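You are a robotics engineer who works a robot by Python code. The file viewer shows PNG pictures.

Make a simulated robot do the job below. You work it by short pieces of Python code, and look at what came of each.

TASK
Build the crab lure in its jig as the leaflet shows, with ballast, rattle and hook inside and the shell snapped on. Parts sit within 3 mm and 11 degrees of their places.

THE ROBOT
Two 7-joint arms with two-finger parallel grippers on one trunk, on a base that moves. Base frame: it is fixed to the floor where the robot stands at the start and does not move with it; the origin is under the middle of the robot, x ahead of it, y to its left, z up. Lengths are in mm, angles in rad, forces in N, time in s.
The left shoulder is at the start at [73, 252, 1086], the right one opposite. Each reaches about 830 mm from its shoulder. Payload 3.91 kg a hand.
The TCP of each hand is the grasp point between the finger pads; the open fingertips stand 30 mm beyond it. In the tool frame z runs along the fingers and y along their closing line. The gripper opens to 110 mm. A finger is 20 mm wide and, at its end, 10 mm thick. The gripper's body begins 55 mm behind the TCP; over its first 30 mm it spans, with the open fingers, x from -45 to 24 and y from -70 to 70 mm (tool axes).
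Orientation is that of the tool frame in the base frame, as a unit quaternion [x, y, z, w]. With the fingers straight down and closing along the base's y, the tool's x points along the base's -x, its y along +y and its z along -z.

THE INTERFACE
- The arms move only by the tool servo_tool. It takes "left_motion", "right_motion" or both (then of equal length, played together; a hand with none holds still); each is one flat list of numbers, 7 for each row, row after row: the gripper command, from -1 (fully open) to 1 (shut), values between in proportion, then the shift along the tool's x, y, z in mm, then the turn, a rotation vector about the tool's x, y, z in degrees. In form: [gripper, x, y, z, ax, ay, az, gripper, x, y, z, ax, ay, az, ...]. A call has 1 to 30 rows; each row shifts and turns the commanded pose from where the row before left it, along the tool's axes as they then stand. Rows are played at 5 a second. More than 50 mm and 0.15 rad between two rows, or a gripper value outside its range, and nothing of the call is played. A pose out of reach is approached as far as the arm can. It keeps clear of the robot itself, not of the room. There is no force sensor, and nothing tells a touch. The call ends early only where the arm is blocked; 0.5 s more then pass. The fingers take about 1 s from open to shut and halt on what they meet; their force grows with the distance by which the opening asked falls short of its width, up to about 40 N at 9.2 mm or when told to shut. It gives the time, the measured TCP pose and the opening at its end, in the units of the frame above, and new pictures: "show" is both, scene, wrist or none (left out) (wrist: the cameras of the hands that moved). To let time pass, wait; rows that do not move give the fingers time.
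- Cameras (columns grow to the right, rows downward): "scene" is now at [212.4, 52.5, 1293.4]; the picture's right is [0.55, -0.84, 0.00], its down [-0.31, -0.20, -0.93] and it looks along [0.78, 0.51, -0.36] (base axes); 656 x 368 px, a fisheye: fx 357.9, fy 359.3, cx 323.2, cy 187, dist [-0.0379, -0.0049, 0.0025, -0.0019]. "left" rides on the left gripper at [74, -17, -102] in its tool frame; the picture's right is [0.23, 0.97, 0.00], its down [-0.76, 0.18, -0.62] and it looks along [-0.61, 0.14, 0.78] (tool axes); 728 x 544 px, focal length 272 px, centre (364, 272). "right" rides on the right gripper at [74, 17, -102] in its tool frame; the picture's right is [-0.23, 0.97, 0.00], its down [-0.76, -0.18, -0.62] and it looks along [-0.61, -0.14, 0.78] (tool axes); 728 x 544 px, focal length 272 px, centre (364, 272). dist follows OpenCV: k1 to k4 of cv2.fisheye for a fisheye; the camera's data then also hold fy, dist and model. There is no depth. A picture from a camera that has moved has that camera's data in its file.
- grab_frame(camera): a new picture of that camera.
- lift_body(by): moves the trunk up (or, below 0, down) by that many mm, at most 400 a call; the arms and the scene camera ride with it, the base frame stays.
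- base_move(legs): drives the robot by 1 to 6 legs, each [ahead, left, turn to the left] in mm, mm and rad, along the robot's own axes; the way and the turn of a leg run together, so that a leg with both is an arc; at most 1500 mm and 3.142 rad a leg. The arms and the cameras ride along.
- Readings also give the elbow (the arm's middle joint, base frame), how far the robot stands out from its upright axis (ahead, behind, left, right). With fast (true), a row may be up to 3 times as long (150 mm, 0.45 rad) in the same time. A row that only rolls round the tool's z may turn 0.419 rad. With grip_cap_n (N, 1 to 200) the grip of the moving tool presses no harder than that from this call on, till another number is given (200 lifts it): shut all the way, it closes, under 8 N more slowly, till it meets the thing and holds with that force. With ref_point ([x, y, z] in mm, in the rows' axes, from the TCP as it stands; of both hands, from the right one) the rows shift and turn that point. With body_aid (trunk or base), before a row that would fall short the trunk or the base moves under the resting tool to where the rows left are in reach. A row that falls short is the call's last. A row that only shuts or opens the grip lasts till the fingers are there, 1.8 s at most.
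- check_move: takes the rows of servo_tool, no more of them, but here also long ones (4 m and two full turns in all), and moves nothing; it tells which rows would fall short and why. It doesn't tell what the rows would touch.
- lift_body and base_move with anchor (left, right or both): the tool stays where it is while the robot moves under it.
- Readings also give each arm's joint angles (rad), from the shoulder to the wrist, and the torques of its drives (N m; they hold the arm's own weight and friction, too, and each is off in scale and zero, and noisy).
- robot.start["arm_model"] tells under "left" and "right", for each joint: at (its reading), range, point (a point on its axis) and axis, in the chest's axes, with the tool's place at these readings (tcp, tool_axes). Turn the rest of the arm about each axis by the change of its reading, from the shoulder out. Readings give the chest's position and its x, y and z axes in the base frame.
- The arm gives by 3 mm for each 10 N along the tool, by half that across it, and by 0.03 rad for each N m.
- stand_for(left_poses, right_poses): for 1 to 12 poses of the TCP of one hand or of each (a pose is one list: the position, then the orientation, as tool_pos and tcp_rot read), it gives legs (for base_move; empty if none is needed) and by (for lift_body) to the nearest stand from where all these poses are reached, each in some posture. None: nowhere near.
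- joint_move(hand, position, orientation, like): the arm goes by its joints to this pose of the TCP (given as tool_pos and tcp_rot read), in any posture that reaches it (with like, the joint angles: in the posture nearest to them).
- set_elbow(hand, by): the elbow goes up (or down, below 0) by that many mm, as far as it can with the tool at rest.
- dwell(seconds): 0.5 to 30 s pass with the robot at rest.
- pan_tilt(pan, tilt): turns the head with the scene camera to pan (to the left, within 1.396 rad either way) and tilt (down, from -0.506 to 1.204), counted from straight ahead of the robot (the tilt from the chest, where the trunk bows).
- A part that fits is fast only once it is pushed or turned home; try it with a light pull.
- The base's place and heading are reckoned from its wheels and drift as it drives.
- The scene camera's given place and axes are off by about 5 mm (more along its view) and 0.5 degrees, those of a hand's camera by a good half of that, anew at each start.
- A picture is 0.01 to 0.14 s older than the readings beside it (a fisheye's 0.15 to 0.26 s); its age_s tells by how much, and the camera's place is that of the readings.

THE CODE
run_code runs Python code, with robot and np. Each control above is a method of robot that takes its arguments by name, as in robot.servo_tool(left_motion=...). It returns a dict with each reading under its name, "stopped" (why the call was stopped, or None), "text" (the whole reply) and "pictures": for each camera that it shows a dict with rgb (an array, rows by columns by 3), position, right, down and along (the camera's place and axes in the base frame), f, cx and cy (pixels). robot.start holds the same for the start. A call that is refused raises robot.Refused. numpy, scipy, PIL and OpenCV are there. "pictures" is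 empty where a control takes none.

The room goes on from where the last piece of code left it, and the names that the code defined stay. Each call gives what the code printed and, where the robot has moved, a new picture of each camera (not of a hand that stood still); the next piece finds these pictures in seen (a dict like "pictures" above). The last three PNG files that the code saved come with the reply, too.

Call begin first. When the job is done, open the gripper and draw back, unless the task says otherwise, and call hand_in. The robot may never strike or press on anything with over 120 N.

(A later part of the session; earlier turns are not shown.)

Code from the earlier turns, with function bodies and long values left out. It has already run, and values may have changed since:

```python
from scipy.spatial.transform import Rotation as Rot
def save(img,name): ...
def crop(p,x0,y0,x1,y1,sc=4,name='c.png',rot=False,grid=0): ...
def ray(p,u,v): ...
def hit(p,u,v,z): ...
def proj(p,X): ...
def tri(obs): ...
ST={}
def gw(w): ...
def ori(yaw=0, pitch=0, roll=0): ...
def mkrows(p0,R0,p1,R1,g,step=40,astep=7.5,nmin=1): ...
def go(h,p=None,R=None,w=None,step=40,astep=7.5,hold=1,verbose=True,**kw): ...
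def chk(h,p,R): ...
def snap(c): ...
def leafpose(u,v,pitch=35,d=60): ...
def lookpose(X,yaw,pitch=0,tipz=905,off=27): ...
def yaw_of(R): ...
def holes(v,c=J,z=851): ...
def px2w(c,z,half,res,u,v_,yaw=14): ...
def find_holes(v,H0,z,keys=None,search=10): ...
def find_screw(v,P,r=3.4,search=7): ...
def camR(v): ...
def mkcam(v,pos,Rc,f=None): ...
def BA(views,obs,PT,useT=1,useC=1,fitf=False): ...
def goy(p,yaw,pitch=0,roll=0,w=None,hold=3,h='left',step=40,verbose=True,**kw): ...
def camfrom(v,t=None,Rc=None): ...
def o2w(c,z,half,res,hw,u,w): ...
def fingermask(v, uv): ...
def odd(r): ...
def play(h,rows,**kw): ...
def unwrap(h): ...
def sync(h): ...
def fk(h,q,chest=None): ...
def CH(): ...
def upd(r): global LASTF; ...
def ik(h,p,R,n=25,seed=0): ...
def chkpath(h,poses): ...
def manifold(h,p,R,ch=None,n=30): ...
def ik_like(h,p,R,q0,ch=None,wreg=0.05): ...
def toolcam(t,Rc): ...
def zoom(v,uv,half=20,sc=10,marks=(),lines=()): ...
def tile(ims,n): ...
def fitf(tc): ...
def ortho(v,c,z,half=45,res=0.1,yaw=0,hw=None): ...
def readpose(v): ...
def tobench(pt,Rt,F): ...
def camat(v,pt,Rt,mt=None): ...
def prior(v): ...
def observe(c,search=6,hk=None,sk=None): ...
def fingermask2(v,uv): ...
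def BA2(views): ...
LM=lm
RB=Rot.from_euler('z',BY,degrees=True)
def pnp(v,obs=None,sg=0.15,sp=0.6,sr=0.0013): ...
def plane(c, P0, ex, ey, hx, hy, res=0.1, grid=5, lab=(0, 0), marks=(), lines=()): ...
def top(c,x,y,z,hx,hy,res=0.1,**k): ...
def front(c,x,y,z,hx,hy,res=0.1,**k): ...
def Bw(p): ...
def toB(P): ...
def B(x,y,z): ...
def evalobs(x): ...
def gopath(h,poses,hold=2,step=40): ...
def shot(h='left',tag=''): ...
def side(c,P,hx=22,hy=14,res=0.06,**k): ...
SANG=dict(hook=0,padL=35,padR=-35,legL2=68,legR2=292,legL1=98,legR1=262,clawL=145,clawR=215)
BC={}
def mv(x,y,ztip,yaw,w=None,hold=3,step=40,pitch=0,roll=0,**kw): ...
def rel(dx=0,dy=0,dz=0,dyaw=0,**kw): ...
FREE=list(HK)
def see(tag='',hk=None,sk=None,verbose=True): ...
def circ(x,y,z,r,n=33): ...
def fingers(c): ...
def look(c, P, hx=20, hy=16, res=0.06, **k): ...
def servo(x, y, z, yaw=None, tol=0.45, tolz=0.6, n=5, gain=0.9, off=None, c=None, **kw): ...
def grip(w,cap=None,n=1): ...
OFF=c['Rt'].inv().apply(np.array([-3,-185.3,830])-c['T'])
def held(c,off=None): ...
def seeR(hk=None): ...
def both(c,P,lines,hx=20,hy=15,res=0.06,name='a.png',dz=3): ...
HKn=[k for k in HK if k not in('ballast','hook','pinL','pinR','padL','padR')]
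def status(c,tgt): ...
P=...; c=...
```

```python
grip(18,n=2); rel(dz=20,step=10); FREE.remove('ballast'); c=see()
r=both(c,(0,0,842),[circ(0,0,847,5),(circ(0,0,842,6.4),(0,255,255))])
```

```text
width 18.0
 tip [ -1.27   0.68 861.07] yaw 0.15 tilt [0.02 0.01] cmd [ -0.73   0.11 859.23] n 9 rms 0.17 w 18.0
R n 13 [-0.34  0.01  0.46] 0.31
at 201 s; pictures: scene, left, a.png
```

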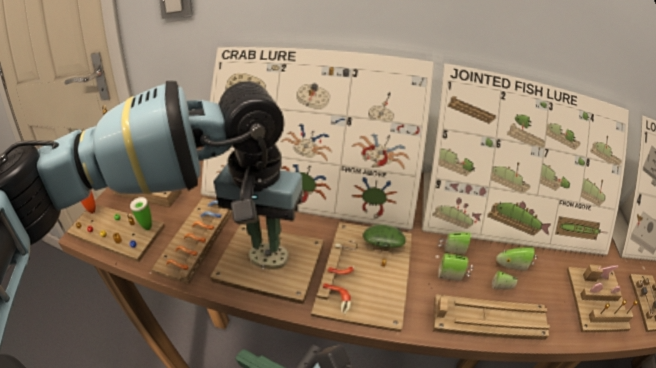

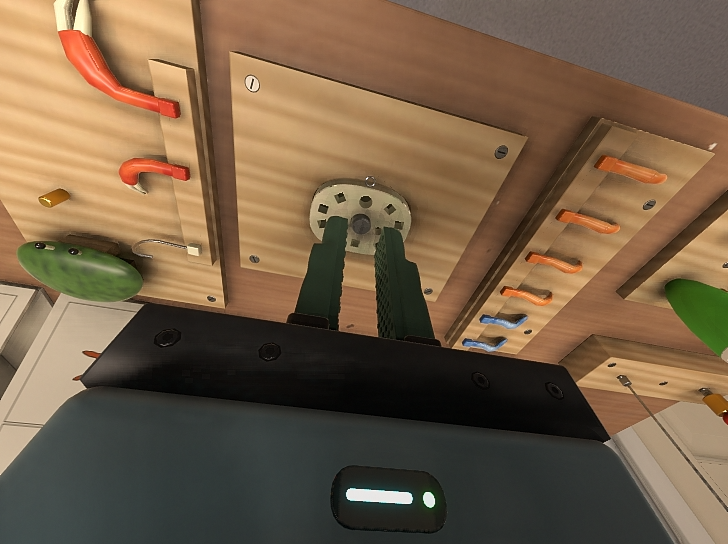

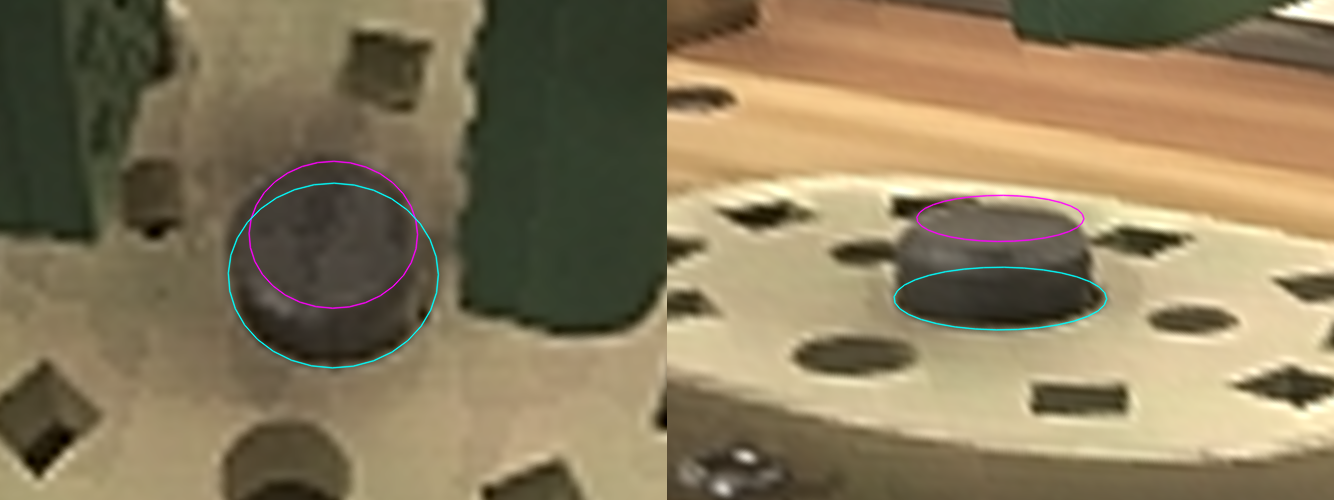

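```python
def jac(h='left'):
    q=np.array(ST[h]['q']); p0,R0,_=fk(h,q); Jm=np.zeros((6,7))
    for i in range(7):
        d=q.copy(); d[i]+=1e-4; p,R,_=fk(h,d); Jm[:3,i]=RB.inv().apply(p-p0)/1e-4/1000; Jm[3:,i]=RB.inv().apply((R*R0.inv()).as_rotvec())/1e-4
    return Jm
def tq(n=4):
    T=[ST['left']['tq']]
    for i in range(n-1): T.append(upd(robot.dwell(seconds=0.5))['left_joint torques'])
    return np.mean(T,0)
def force(T0,T=None):
    T=tq() if T is None else T; Jm=jac(); w=1/np.array([.4,.4,.25,.25,.08,.08,.08])
    return -np.linalg.lstsq(Jm[:3].T*w[:,None],(T-T0)*w,rcond=None)[0]
grip(0,15,2); rel(dz=-10,step=5); c=see(); T0=tq()
for dz in (-3,-2,-2,-2):
    rel(dz=dz,step=2); c=see(); print('  tip-cmd',(c['tip']-[BC['x'],BC['y'],BC['z']]).round(2),'F',force(T0).round(1))
r=both(c,(0,0,842),[circ(0,0,846.7,5),(circ(0,0,842,6.4),(0,255,255))]+fingers(c))
```

```text
width 0.0
 tip [ -1.42   0.58 851.3 ] yaw 0.07 tilt [0.06 0.07] cmd [ -0.73   0.11 849.23] n 12 rms 0.17 w 0.0
 tip [ -1.1   -0.4  847.62] yaw 0.1 tilt [0.   0.05] cmd [ -0.73   0.11 846.23] n 10 rms 0.18 w 0.0
  tip-cmd [-0.37 -0.51  1.39] F [-0.2 -0.  -0.3]
 tip [ -0.32  -0.1  845.95] yaw 0.1 tilt [0.01 0.02] cmd [ -0.73   0.11 844.23] n 10 rms 0.21 w 0.0
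  tip-cmd [ 0.41 -0.21  1.72] F [0.9 0.1 2.2]
 tip [ -0.29  -0.1  845.97] yaw 0.05 tilt [-0.05 -0.02] cmd [ -0.73   0.11 842.23] n 10 rms 0.26 w 0.0
  tip-cmd [ 0.44 -0.21  3.74] F [-1.5  0.2  4.7]
 tip [ -0.3   -0.1  846.01] yaw 0.1 tilt [0.19 0.06] cmd [ -0.73   0.11 840.23] n 11 rms 0.26 w 0.0
  tip-cmd [ 0.43 -0.21  5.78] F [-0.7  1.3 10.4]
R n 13 [0.34 0.09 0.54] 0.4
at 215 s; pictures: scene, left, a.png
```

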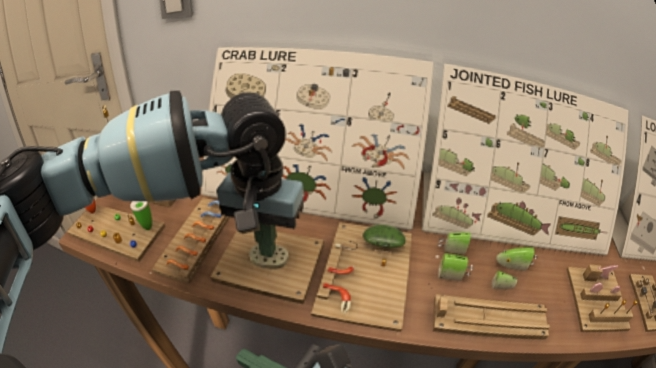

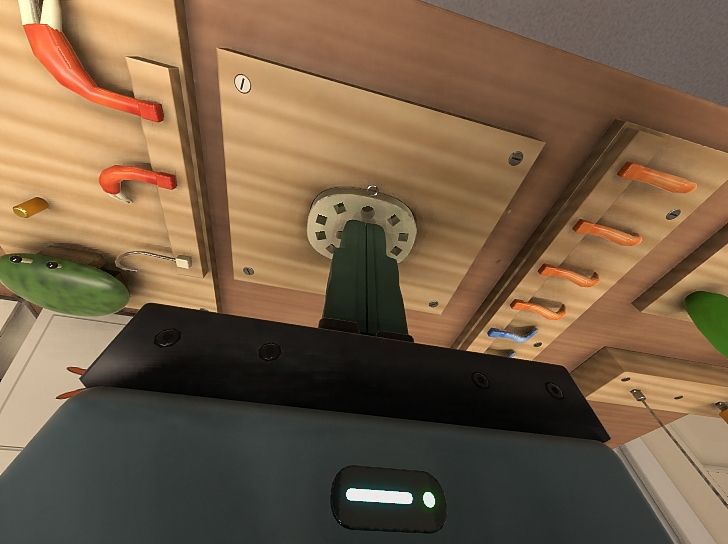

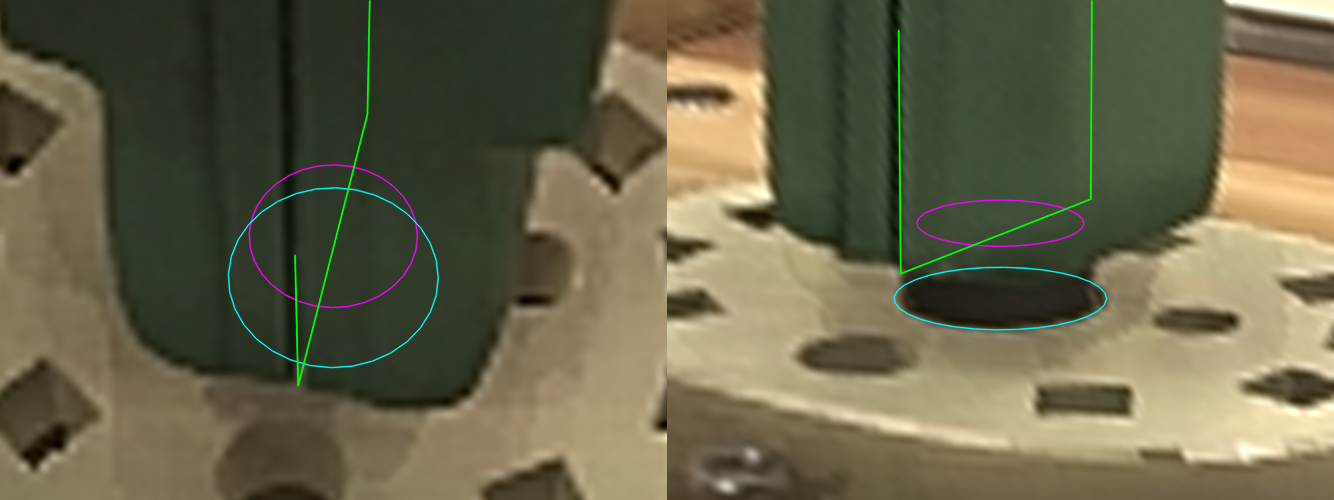

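```python
rel(dz=30,step=15,hold=0); mv(0,-100,880,0,w=20,hold=0); mv(24,-181,862,0,hold=0); mv(24,-181,848,0)
c=servo(25,-180.5,847,tol=.6,tolz=1)
rel(dz=-9.6); c=see('at rattle')
save(look(c,(29,-180.5,840),18,18,0.05,lines=[circ(29,-180.5,843.3,2.6),circ(29,-180.5,830,2.6)]+fingers(c)),'a.png')
```

```text
err [-1.55  3.37 -4.64] yaw 0 n 13 rms 0.18
  err [ 0.44 -0.31 -0.67] yaw 0 n 13 rms 0.16
at rattle tip [  24.06 -178.67  835.98] yaw 0.24 tilt [-0.14  0.12] cmd [  22.61 -177.97  834.22] n 13 rms 0.19 w 20.1
at 221 s; pictures: scene, left, a.png
```

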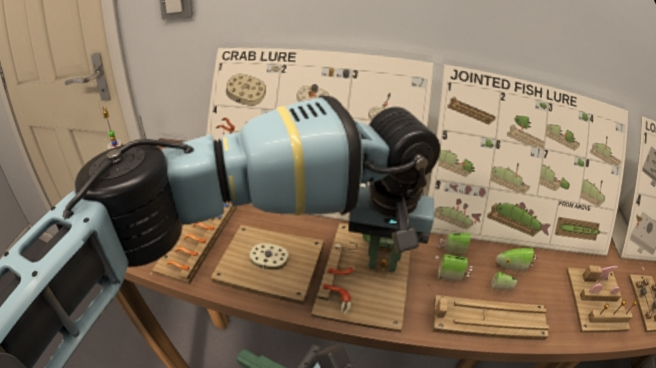

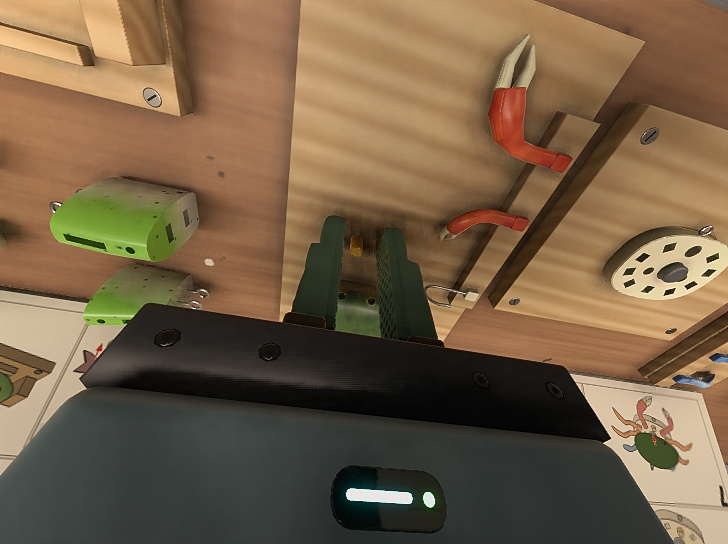

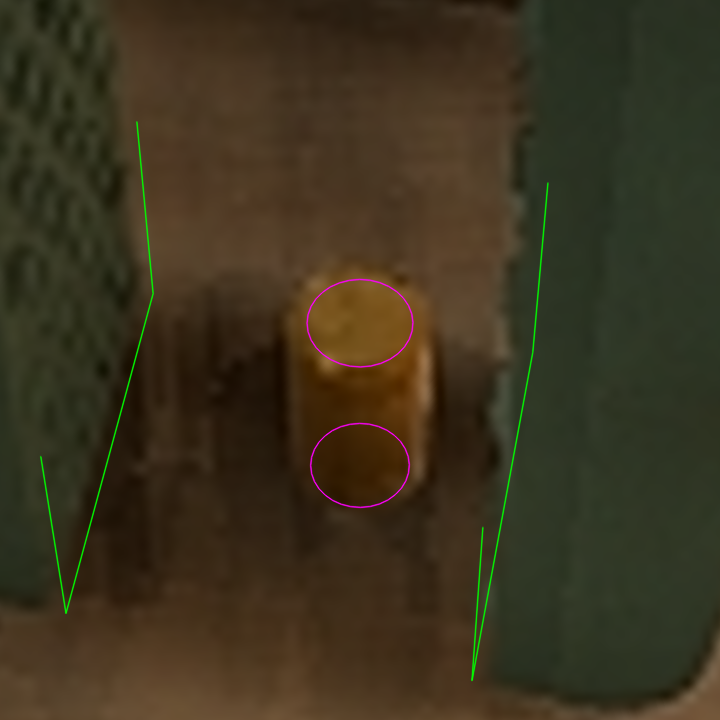

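```python
c=servo(25,-180.5,837.3,tol=.5,tolz=.6,c=c)
grip(11); grip(0,12,3)
c=see('gripped'); OFF=c['Rt'].inv().apply(np.array([29,-180.5,830])-c['T']); OFF[1]=0; print(OFF)
a=look(c,(29,-180.5,840),18,18,0.05,lines=[circ(29,-180.5,843.3,2.6),circ(29,-180.5,830,2.6)]+fingers(c))
rel(dz=30,step=15); c=see('lifted')
P=held(c); b=look(c,P+[0,0,10],18,18,0.05,lines=[circ(P[0],P[1],P[2]+13.3,2.6),circ(*P,2.6)]+fingers(c))
save(np.hstack([a,b]),'a.png')
```

```text
err [ 0.94 -1.83  1.32] yaw 0 n 13 rms 0.19
  err [-0.33  0.74 -0.85] yaw 0 n 13 rms 0.16
  err [-0.22 -0.59 -0.45] yaw 0 n 13 rms 0.29
  err [ 0.99 -0.   -0.74] yaw 0 n 13 rms 0.19
  err [ 0.3  -0.49  1.06] yaw 0 n 13 rms 0.2
  err [-0.65 -0.45 -0.38] yaw 0 n 13 rms 0.2
width 11.1
width 6.1
gripped tip [  25.65 -180.06  837.6 ] yaw 0.24 tilt [-0.09  0.06] cmd [  24.12 -179.92  834.54] n 13 rms 0.19 w 6.1
[-3.36152116  0.         37.09535449]
lifted tip [  25.74 -179.04  868.59] yaw 0.21 tilt [-0.06  0.05] cmd [  24.12 -179.92  864.54] n 13 rms 0.2 w 6.1
at 229 s; pictures: scene, left, a.png
```

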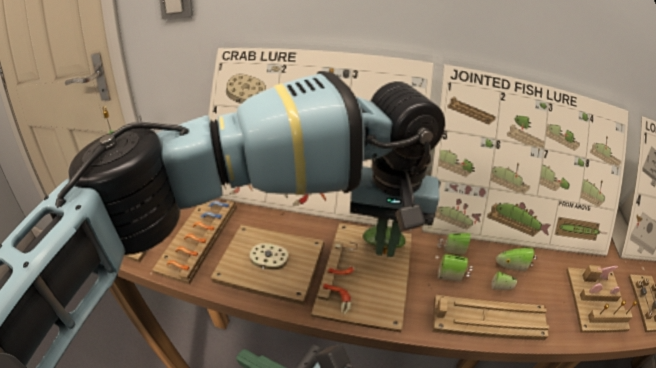

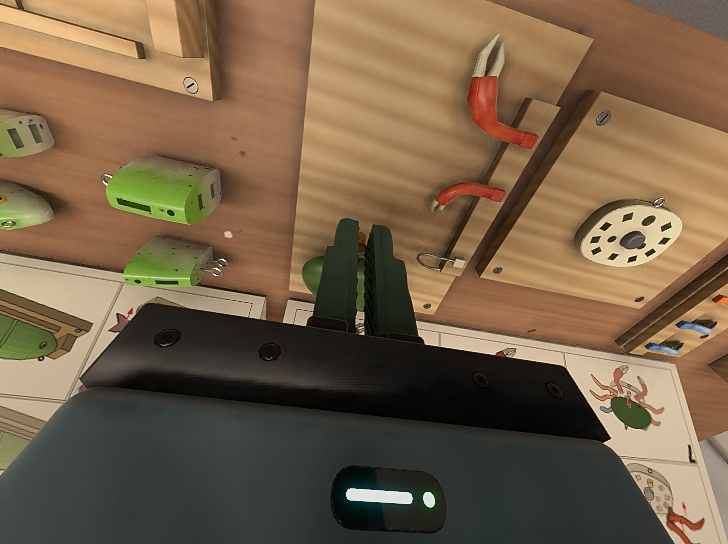

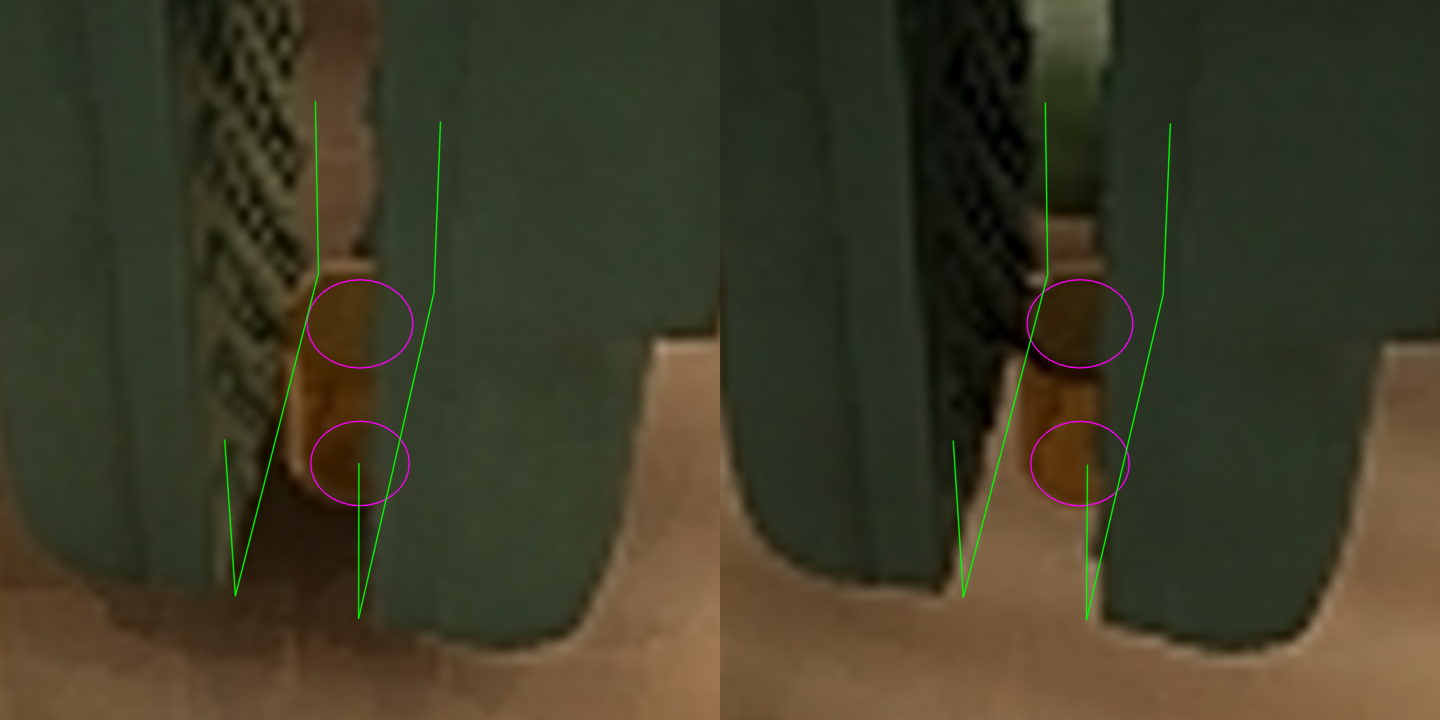

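```python
mv(-17,-40,872,0,hold=0); mv(-18,0,858,0,hold=5)
HKn=['clawL','clawR','legL1','legR1','legL2','legR2','padL','padR']
c=servo(-14,0,846,off=OFF,hk=HKn,tol=0.8,tolz=1,n=3)
c=servo(-14,0,843.3,off=OFF,hk=HKn,tol=0.4,tolz=0.7,n=8,gain=0.8,c=c); P=held(c)
r=both(c,LM['rattle'],[circ(*P,2.6),(circ(-14,0,842,3.8),(0,255,255)),[P,P*[1,1,0]+[0,0,842]]],hx=16,hy=12,res=.05)
```

```text
err [ 0.82 -1.25 -8.27] yaw 0 n 5 rms 0.24
Traceback (most recent call last):
  File "code59", line 4, in <module>
    c=servo(-14,0,846,off=OFF,hk=HKn,tol=0.8,tolz=1,n=3)
  File "code47", line 10, in servo
    if np.abs(e).max()>6: raise RuntimeError('large error')
                          ^^^^^^^^^^^^^^^^^^^^^^^^^^^^^^^^^
RuntimeError: large error
at 232 s; pictures: scene, left
```

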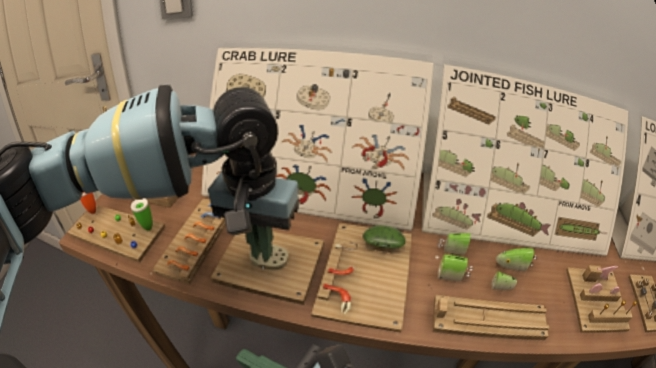

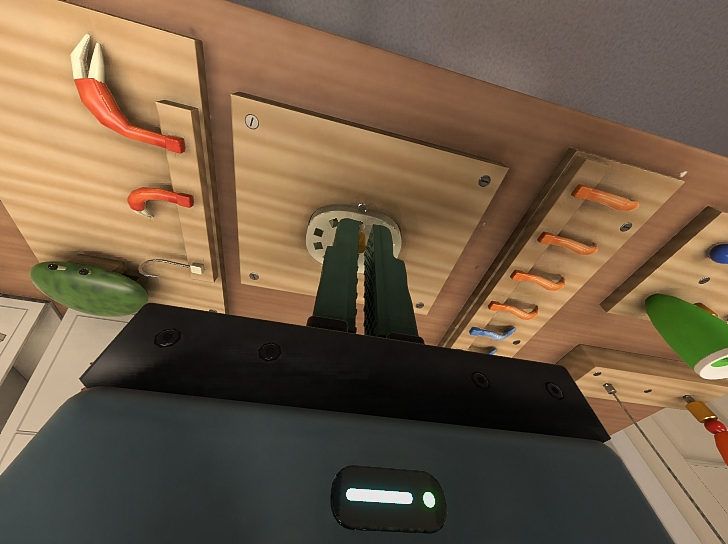

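```python
rel(0.6,-1,-8,step=8)
c=servo(-14,0,843.3,off=OFF,hk=HKn,tol=0.4,tolz=0.7,n=8,gain=0.8); P=held(c); print(c['obs'].keys())
r=both(c,LM['rattle'],[circ(*P,2.6),(circ(-14,0,842,3.8),(0,255,255)),[P,P*[1,1,0]+[0,0,842]]],hx=16,hy=12,res=.05)
```

```text
err [-0.09  1.49 -1.68] yaw 0 n 3 rms 0.22
  err [0.16 0.38 0.29] yaw 0 n 3 rms 0.08
dict_keys(['sBR', 'sFL', 'sFR'])
R n 8 [0.92 0.25 0.29] 0.15
at 234 s; pictures: scene, left, a.png
```

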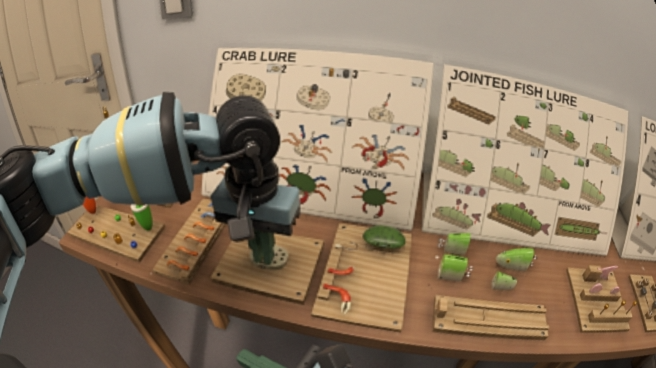

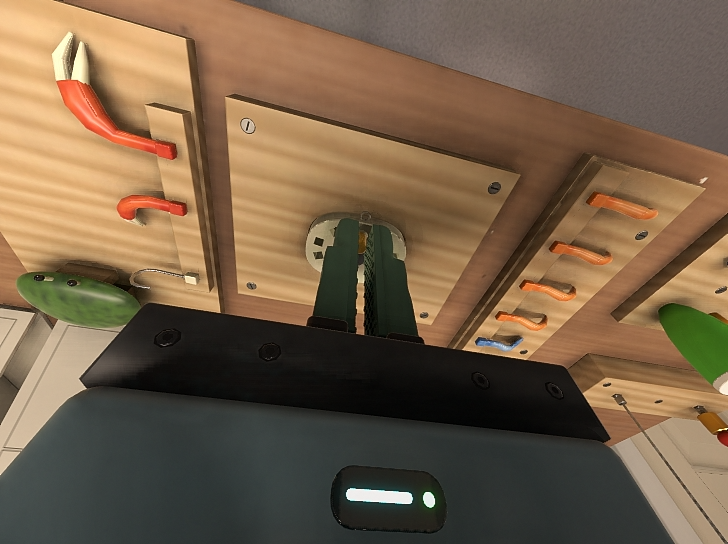

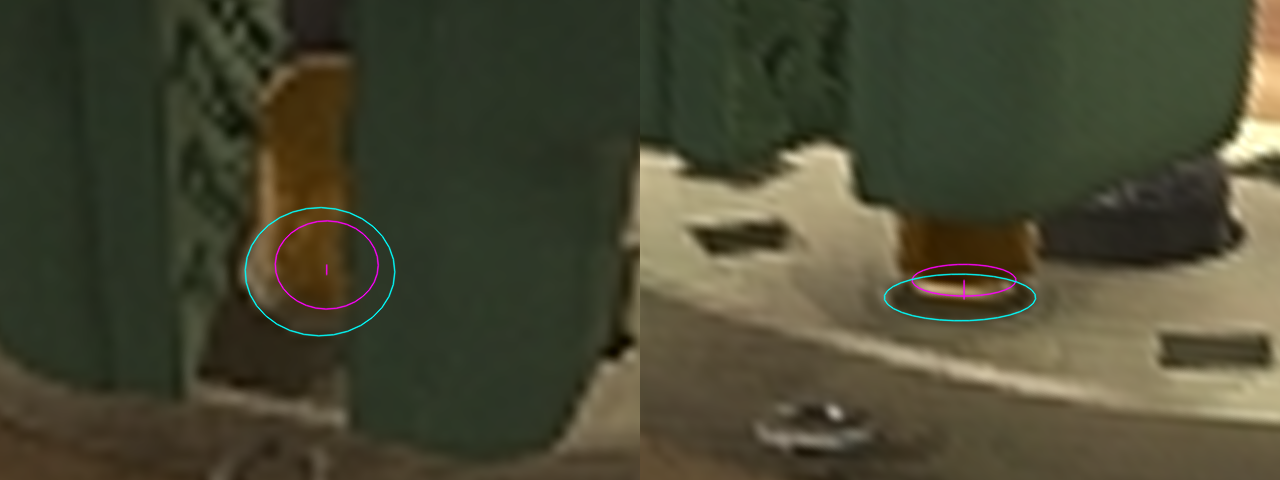

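```python
T0=tq()
rel(0.1,0.3,-3.5,step=2); c=see(hk=HKn); P=status(c,LM['rattle']); print(force(T0).round(1))
r=both(c,LM['rattle'],[circ(*P,2.6),circ(P[0],P[1],P[2]+13.3,2.6),(circ(-14,0,842,3.8),(0,255,255))],hx=16,hy=12,res=.05)
```

```text
tip [-17.17   0.76 847.08] yaw 0.11 tilt [0.07 0.14] cmd [-17.38   0.49 845.15] n 4 rms 0.15 w 6.1
part [-13.79   0.78 839.49] rel [ 0.21  0.78 -2.51] tip-cmd [0.21 0.27 1.93] tq [19.07, 0.06, 8.82, 1.8, 0.24, -0.11, -0.11]
[ 0.1 -0.4 -0.1]
R n 8 [0.2  0.25 0.79] 0.24
at 238 s; pictures: scene, left, a.png
```

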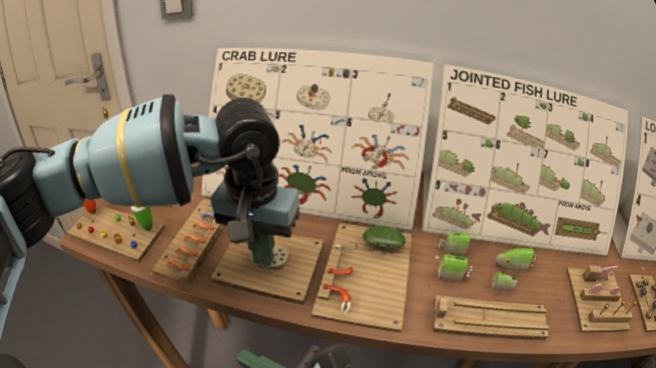

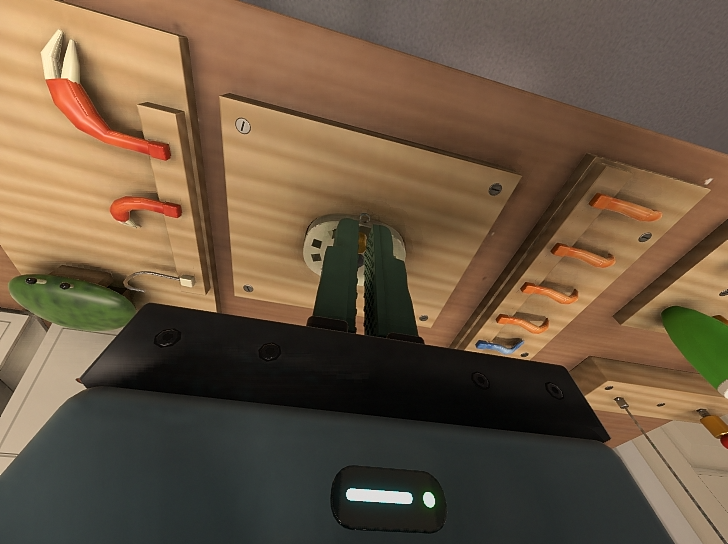

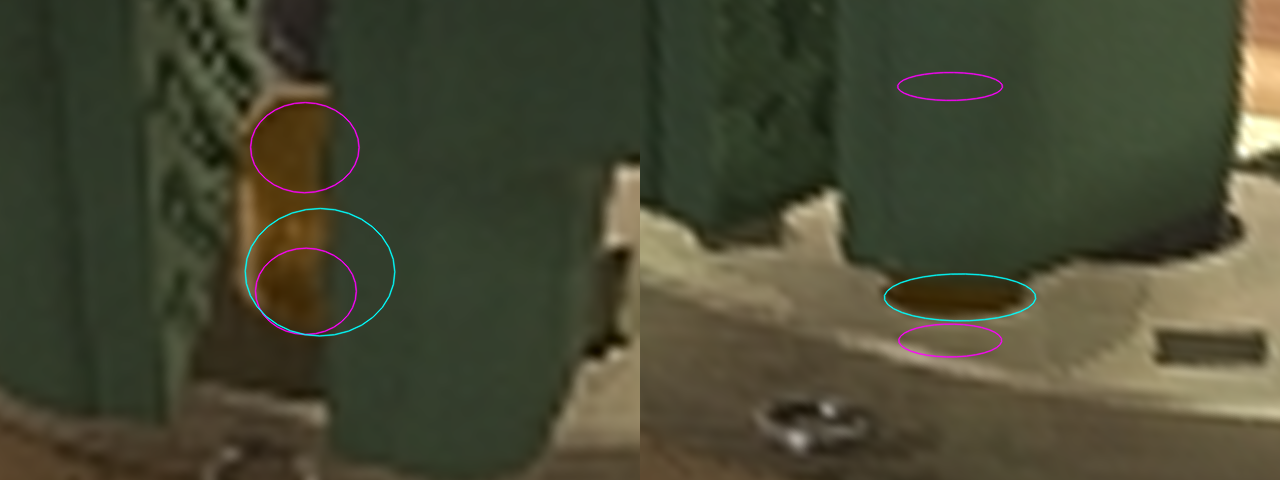

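```python
rel(0,-0.3,-2.5,step=2); c=see(hk=HKn); P=status(c,LM['rattle']); print(force(T0).round(1))
rel(0,0,-2,step=2); c=see(hk=HKn); P=status(c,LM['rattle']); print(force(T0).round(1))
grip(13,n=2); rel(dz=20,step=10); FREE.remove('rattle'); c=see()
r=both(c,LM['rattle'],[circ(-14,0,846.7,2.6),(circ(-14,0,842,3.8),(0,255,255))],hx=16,hy=12,res=.05)
```

```text
tip [-16.77   0.46 844.54] yaw 0.14 tilt [0.02 0.3 ] cmd [-17.38   0.19 842.65] n 7 rms 1.0 w 6.1
part [-13.41   0.51 836.95] rel [ 0.59  0.51 -5.05] tip-cmd [0.6  0.27 1.89] tq [18.93, 0.63, 8.83, 1.72, 0.21, -0.05, -0.05]
[ 0.  -0.5 -0.1]
 tip [-17.23   0.78 842.71] yaw 0.08 tilt [-0.09  0.1 ] cmd [-17.38   0.19 840.65] n 7 rms 1.07 w 6.1
part [-13.88   0.79 835.11] rel [ 0.12  0.79 -6.89] tip-cmd [0.14 0.59 2.06] tq [18.38, 1.28, 8.79, 1.4, -0.06, 0.15, -0.11]
[-0.7 -2.4 -0.1]
width 12.8
 tip [-16.21   1.29 862.82] yaw 0.08 tilt [ 0.02 -0.02] cmd [-17.38   0.19 860.65] n 4 rms 0.27 w 12.8
R n 14 [0.12 0.25 0.87] 0.53
at 245 s; pictures: scene, left, a.png
```

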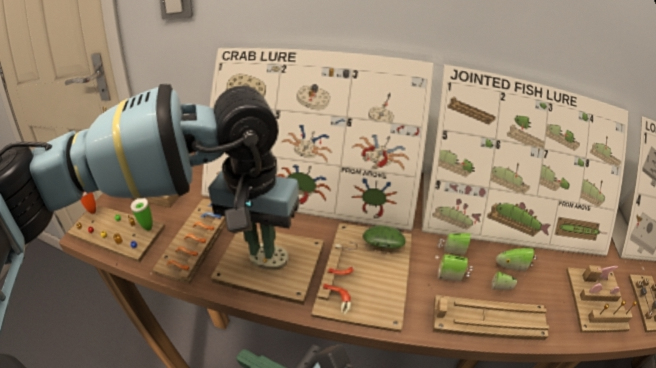

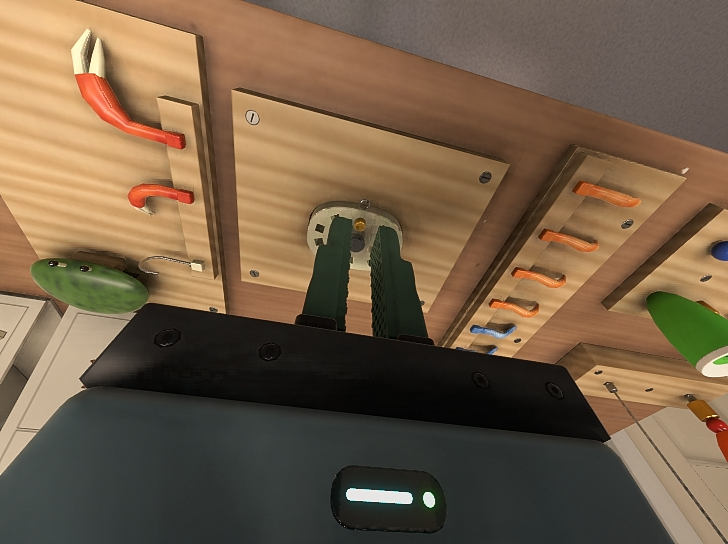

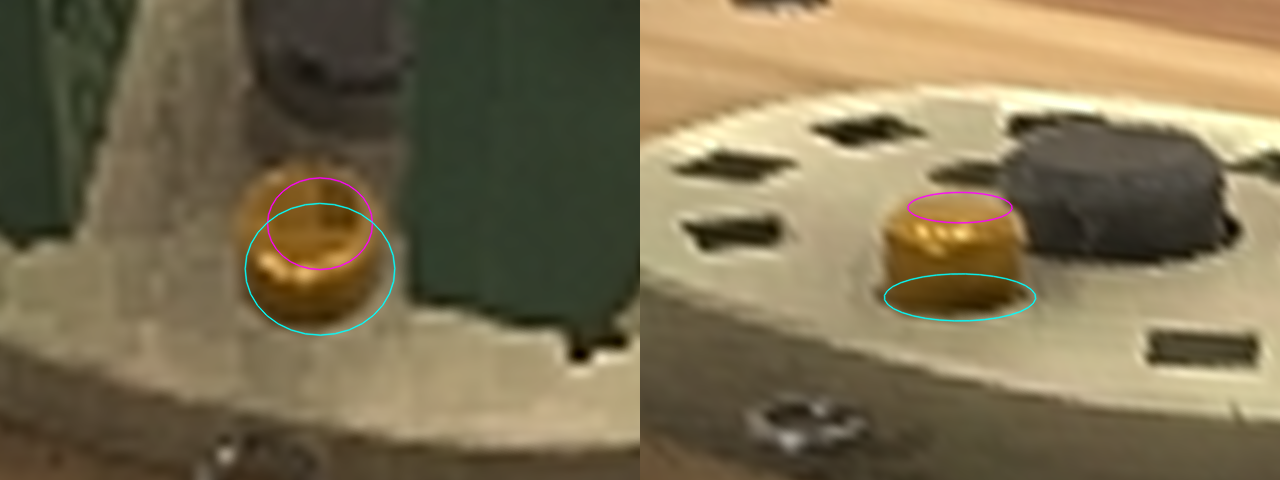

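```python
def press(x,y,zc,over=4,yaw=None,verbose=True):
    # shut fingertips; zc = expected contact height
    c=servo(x,y,zc+4,tol=0.9,tolz=1.2,n=3); T0=tq(2); bz=c['tip'][2]-BC['z']
    mv(BC['x'],BC['y'],zc-over-bz,BC['yaw'],step=2,hold=3); c=see('pressed'); print('  F',force(T0,tq(2)).round(1)); return c
grip(0,15,2); rel(dz=-10,step=10); c=press(-17,0,846,3.5)
rel(dz=40,step=15,hold=0)
mv(30,-60,885,135,hold=0); mv(46,-106,875,270,w=18,hold=2); mv(46,-106,850,270,hold=5)
def box(P,yaw,sx,sy,z0,z1,col=(255,0,255)):
    R=Rot.from_euler('z',yaw,degrees=True); cs=[(1,1),(1,-1),(-1,-1),(-1,1),(1,1)]
    L=[([np.array(P)+R.apply([a*sx/2,b*sy/2,z]) for a,b in cs],col) for z in ({z0,z1})]
    if z0!=z1: L+=[([np.array(P)+R.apply([a*sx/2,b*sy/2,z]) for z in (z0,z1)],col) for a,b in cs[:4]]
    return L
c=servo(46,-106,850,270,tol=.7,tolz=1.5)
save(look(c,(46,-102,843),22,22,0.05,lines=box((46,-102,838),270,7,7,0,5)+fingers(c)),'a.png')
```

```text
width 0.1
  err [-0.82 -0.83 -3.37] yaw 0 n 8 rms 0.44
  err [ 0.13 -0.57 -0.05] yaw 0 n 8 rms 0.37
pressed tip [-16.79   0.21 846.17] yaw 0.08 tilt [0.21 0.06] cmd [-18.11  -0.56 840.07] n 7 rms 0.37 w 0.1
  F [1.  1.3 8.3]
  err [-0.98 -1.08 -0.96] yaw -0.09 n 3 rms 0.07
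  err [-0.21  0.22 -0.11] yaw -0.1 n 3 rms 0.05
at 262 s; pictures: scene, left, a.png
```

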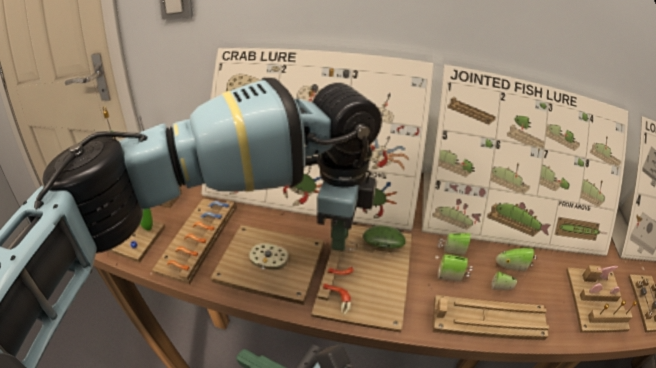

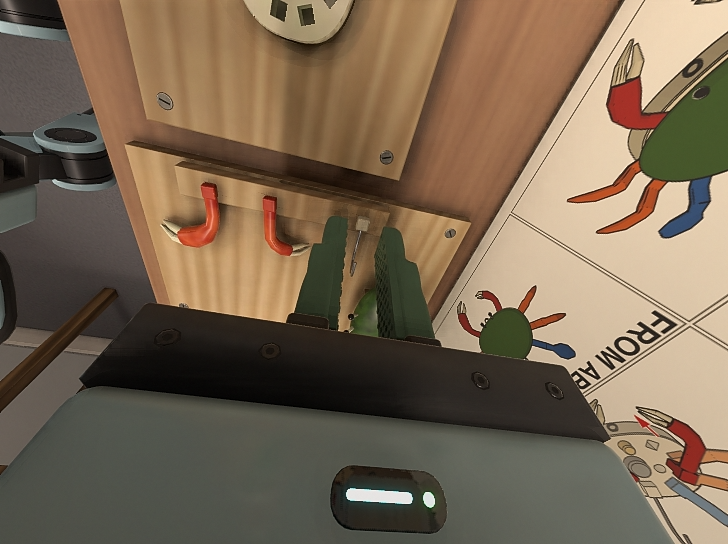

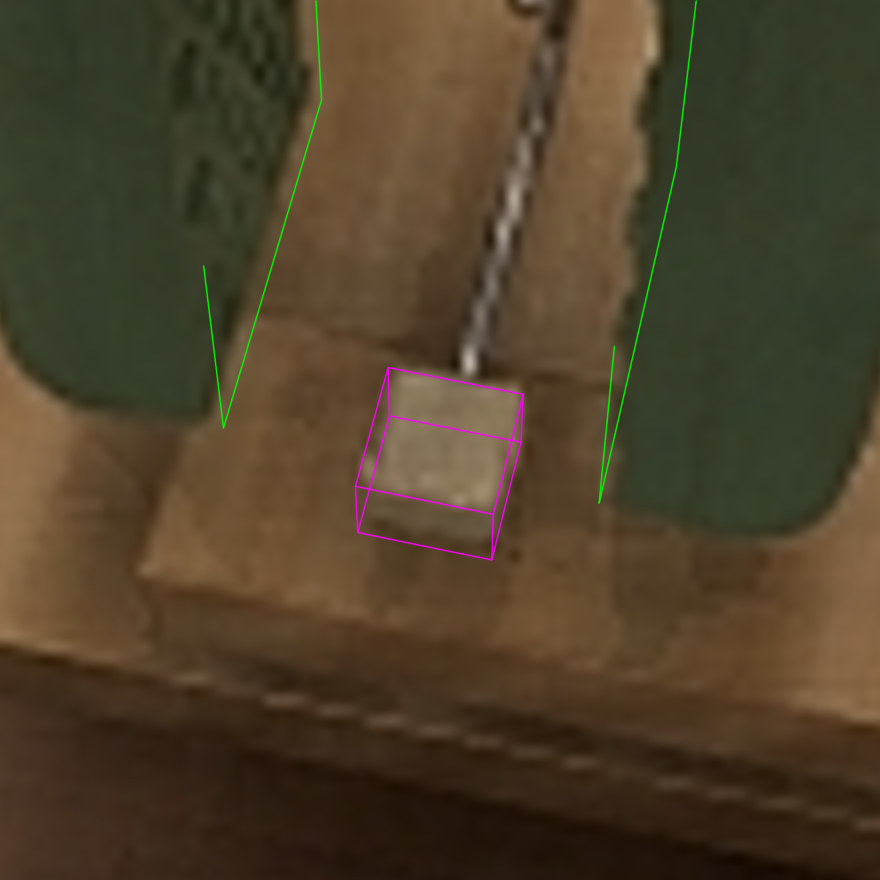

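```python
rel(0,-1.3,-9,step=5); c=servo(46,-107.5,838.8,270,tol=.5,tolz=.5,n=6,gain=.8)
grip(11); grip(0,20,3)
c=see('gripped'); OFF=c['Rt'].inv().apply(np.array([46,-102.15,838])-c['T']); print(OFF); OFF[1]=0
def hbox(c,peg=6,pw=4.8): 
    P=held(c); return box(P,c['yaw'],7,7,0,5)+box(P,c['yaw'],pw,pw,-peg,-peg,(255,255,0))
a=look(c,held(c)+[0,0,3],17,17,0.05,lines=hbox(c)); T0=tq(2)
rel(dz=4,step=2); c=see('lift4'); print(force(T0,tq(2)).round(1))
rel(dz=8,step=3); c=see('lift12'); print(force(T0,tq(2)).round(1))
b=look(c,held(c)+[0,0,3],17,17,0.05,lines=hbox(c))
save(np.hstack([a,b]),'a.png')
```

```text
err [ 1.   -0.08 -2.21] yaw -0.14 n 3 rms 0.12
  err [-0.56  0.75  0.05] yaw -0.16 n 3 rms 0.19
  err [ 0.6   1.2  -0.06] yaw -0.14 n 3 rms 0.13
  err [-0.18 -0.1   0.06] yaw -0.13 n 3 rms 0.12
width 11.0
width 5.8
gripped tip [  46.11 -107.6   838.82] yaw 270.05 tilt [0.11 0.02] cmd [  45.94 -106.79  838.35] n 3 rms 0.04 w 5.8
[ 5.45144893 -0.10312156 30.32214402]
lift4 tip [  46.2  -107.37  843.1 ] yaw 270.07 tilt [-0.06 -0.25] cmd [  45.94 -106.79  842.35] n 3 rms 0.17 w 5.8
[-2.1 -2.4 -0.9]
lift12 tip [  45.45 -107.11  852.59] yaw 270.07 tilt [ 0.15 -0.01] cmd [  45.94 -106.79  850.35] n 3 rms 0.05 w 5.8
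[0.  0.2 0.4]
at 272 s; pictures: scene, left, a.png
```

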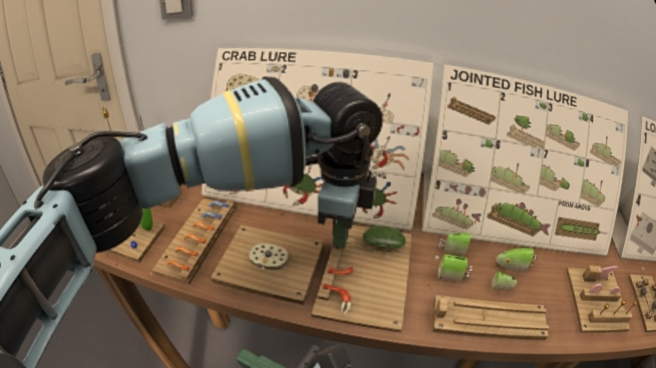

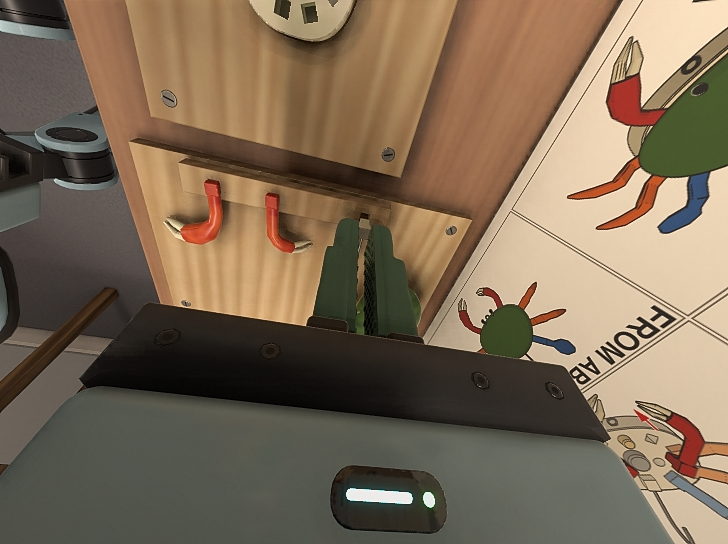

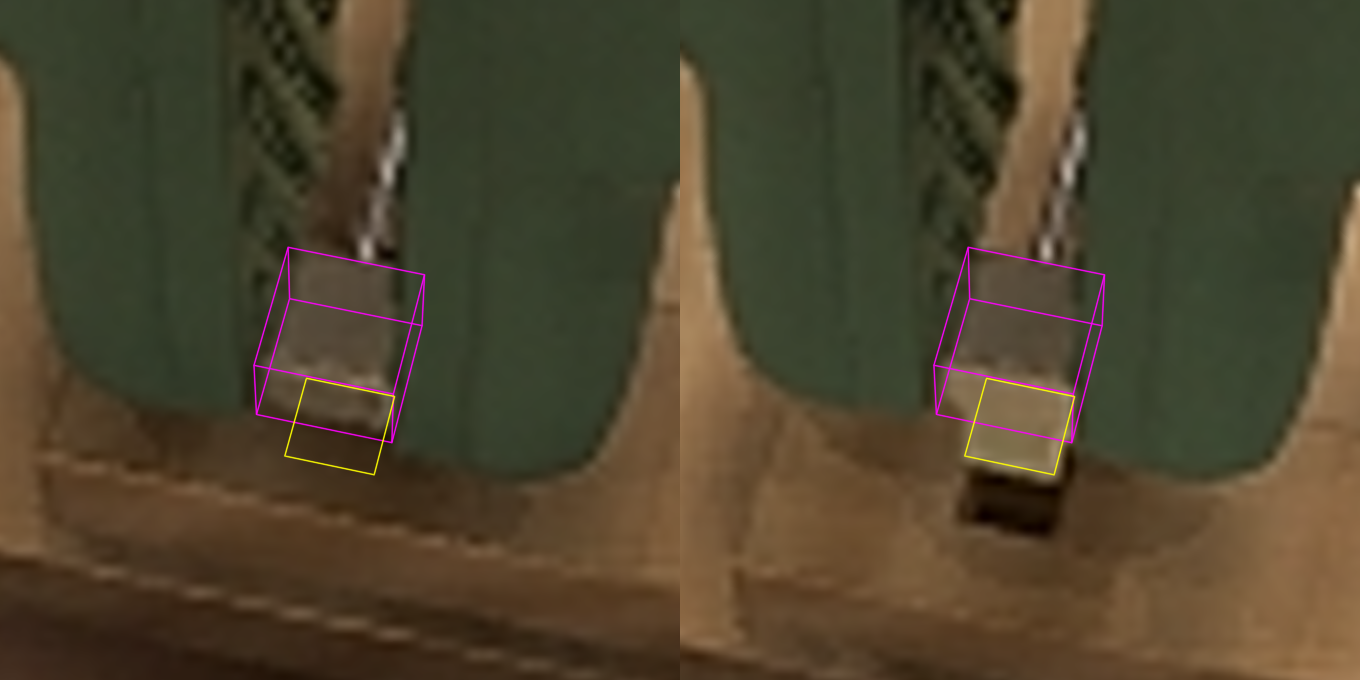

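```python
rel(dz=35,step=20,hold=0); mv(35,-50,890,135,hold=0); mv(20.5,0,880,0,hold=1); mv(20.5,0,855,0,hold=5)
c=servo(15,0,852,0,off=OFF,tol=0.8,tolz=1,n=3); P=held(c)
def sock(k): return box(LM[k],SANG[k],5.4,5.4,0,0,(0,255,255))
r=both(c,LM['hook'],hbox(c,6.5)+sock('hook'),hx=17,hy=14,res=.05,dz=7)
```

```text
err [ 1.78 -2.15 -5.61] yaw -0.33 n 14 rms 0.53
  err [-0.7   0.75  0.61] yaw -0.31 n 14 rms 0.55
R n 15 [0.16 0.23 0.81] 0.59
at 283 s; pictures: scene, left, a.png
```

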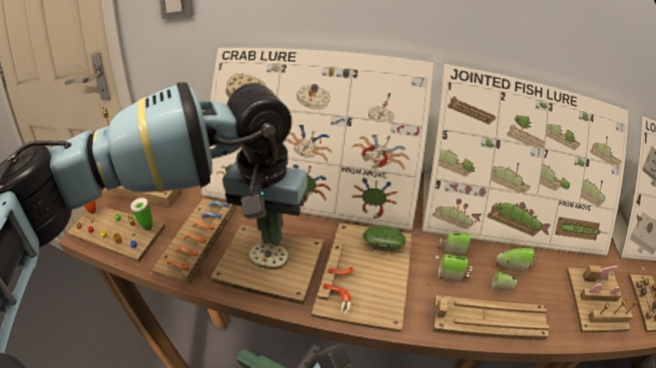

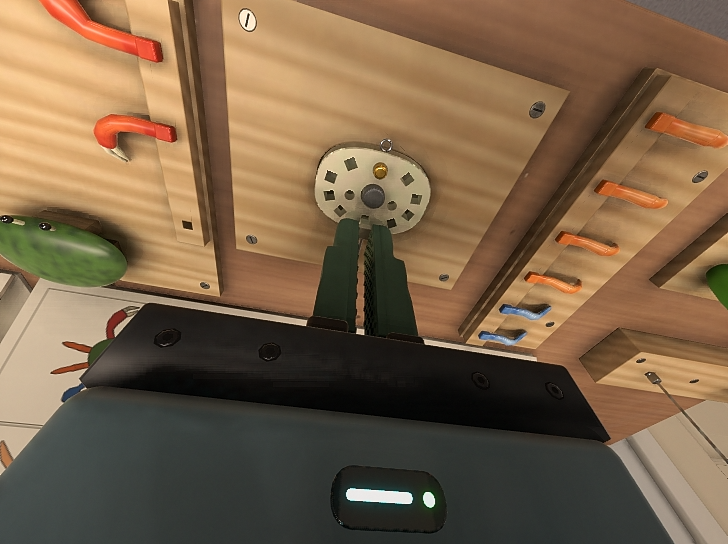

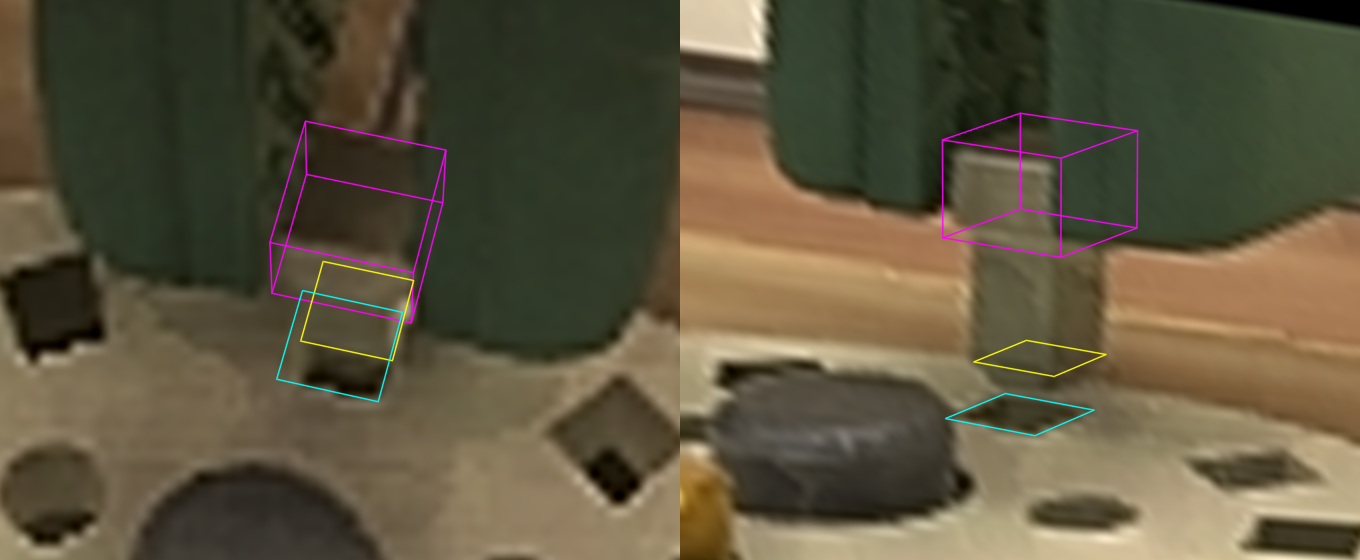

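```python
c=servo(15,0,850.2,0,off=OFF,tol=0.35,tolz=0.7,n=10,gain=0.8,c=c,hk=['clawL','clawR','legL1','legR1','legL2','legR2']); P=held(c); T0=tq(2)
rel(15-P[0],0-P[1],-3.8,step=2); c=see(); P=status(c,LM['hook']); print(force(T0,tq(2)).round(1))
r=both(c,LM['hook'],hbox(c,7.2)+sock('hook'),hx=17,hy=14,res=.05,dz=5)
```

```text
err [-0.7   0.75 -1.19] yaw -0.31 n 14 rms 0.55
  err [-0.77  1.06 -0.32] yaw -0.34 n 10 rms 0.52
  err [-0.14 -0.69  0.58] yaw -0.3 n 10 rms 0.39
  err [ 0.82 -0.56 -0.27] yaw -0.32 n 11 rms 0.44
  err [-0.47  0.2  -0.23] yaw -0.31 n 11 rms 0.44
  err [-0.42  0.22  0.6 ] yaw -0.3 n 10 rms 0.39
  err [-0.43  0.27  0.56] yaw -0.31 n 10 rms 0.4
  err [-0.41  0.3  -0.72] yaw -0.31 n 11 rms 0.43
  err [-0.4   0.19  0.22] yaw -0.32 n 10 rms 0.38
  err [-0.42  0.26  0.24] yaw -0.32 n 11 rms 0.43
  err [-0.42  0.23  0.22] yaw -0.32 n 11 rms 0.43
 tip [ 20.16  -0.32 848.5 ] yaw 0.37 tilt [-0.   -0.13] cmd [ 19.02  -0.09 845.72] n 13 rms 0.6 w 5.8
part [ 14.71  -0.36 847.68] rel [-0.29 -0.36  5.68] tip-cmd [ 1.14 -0.23  2.79] tq [20.08, -0.57, 8.39, 1.87, 0.33, -0.02, -0.11]
[0.7 0.2 0. ]
R n 15 [0.15 0.3  0.84] 0.55
at 294 s; pictures: scene, left, a.png
```

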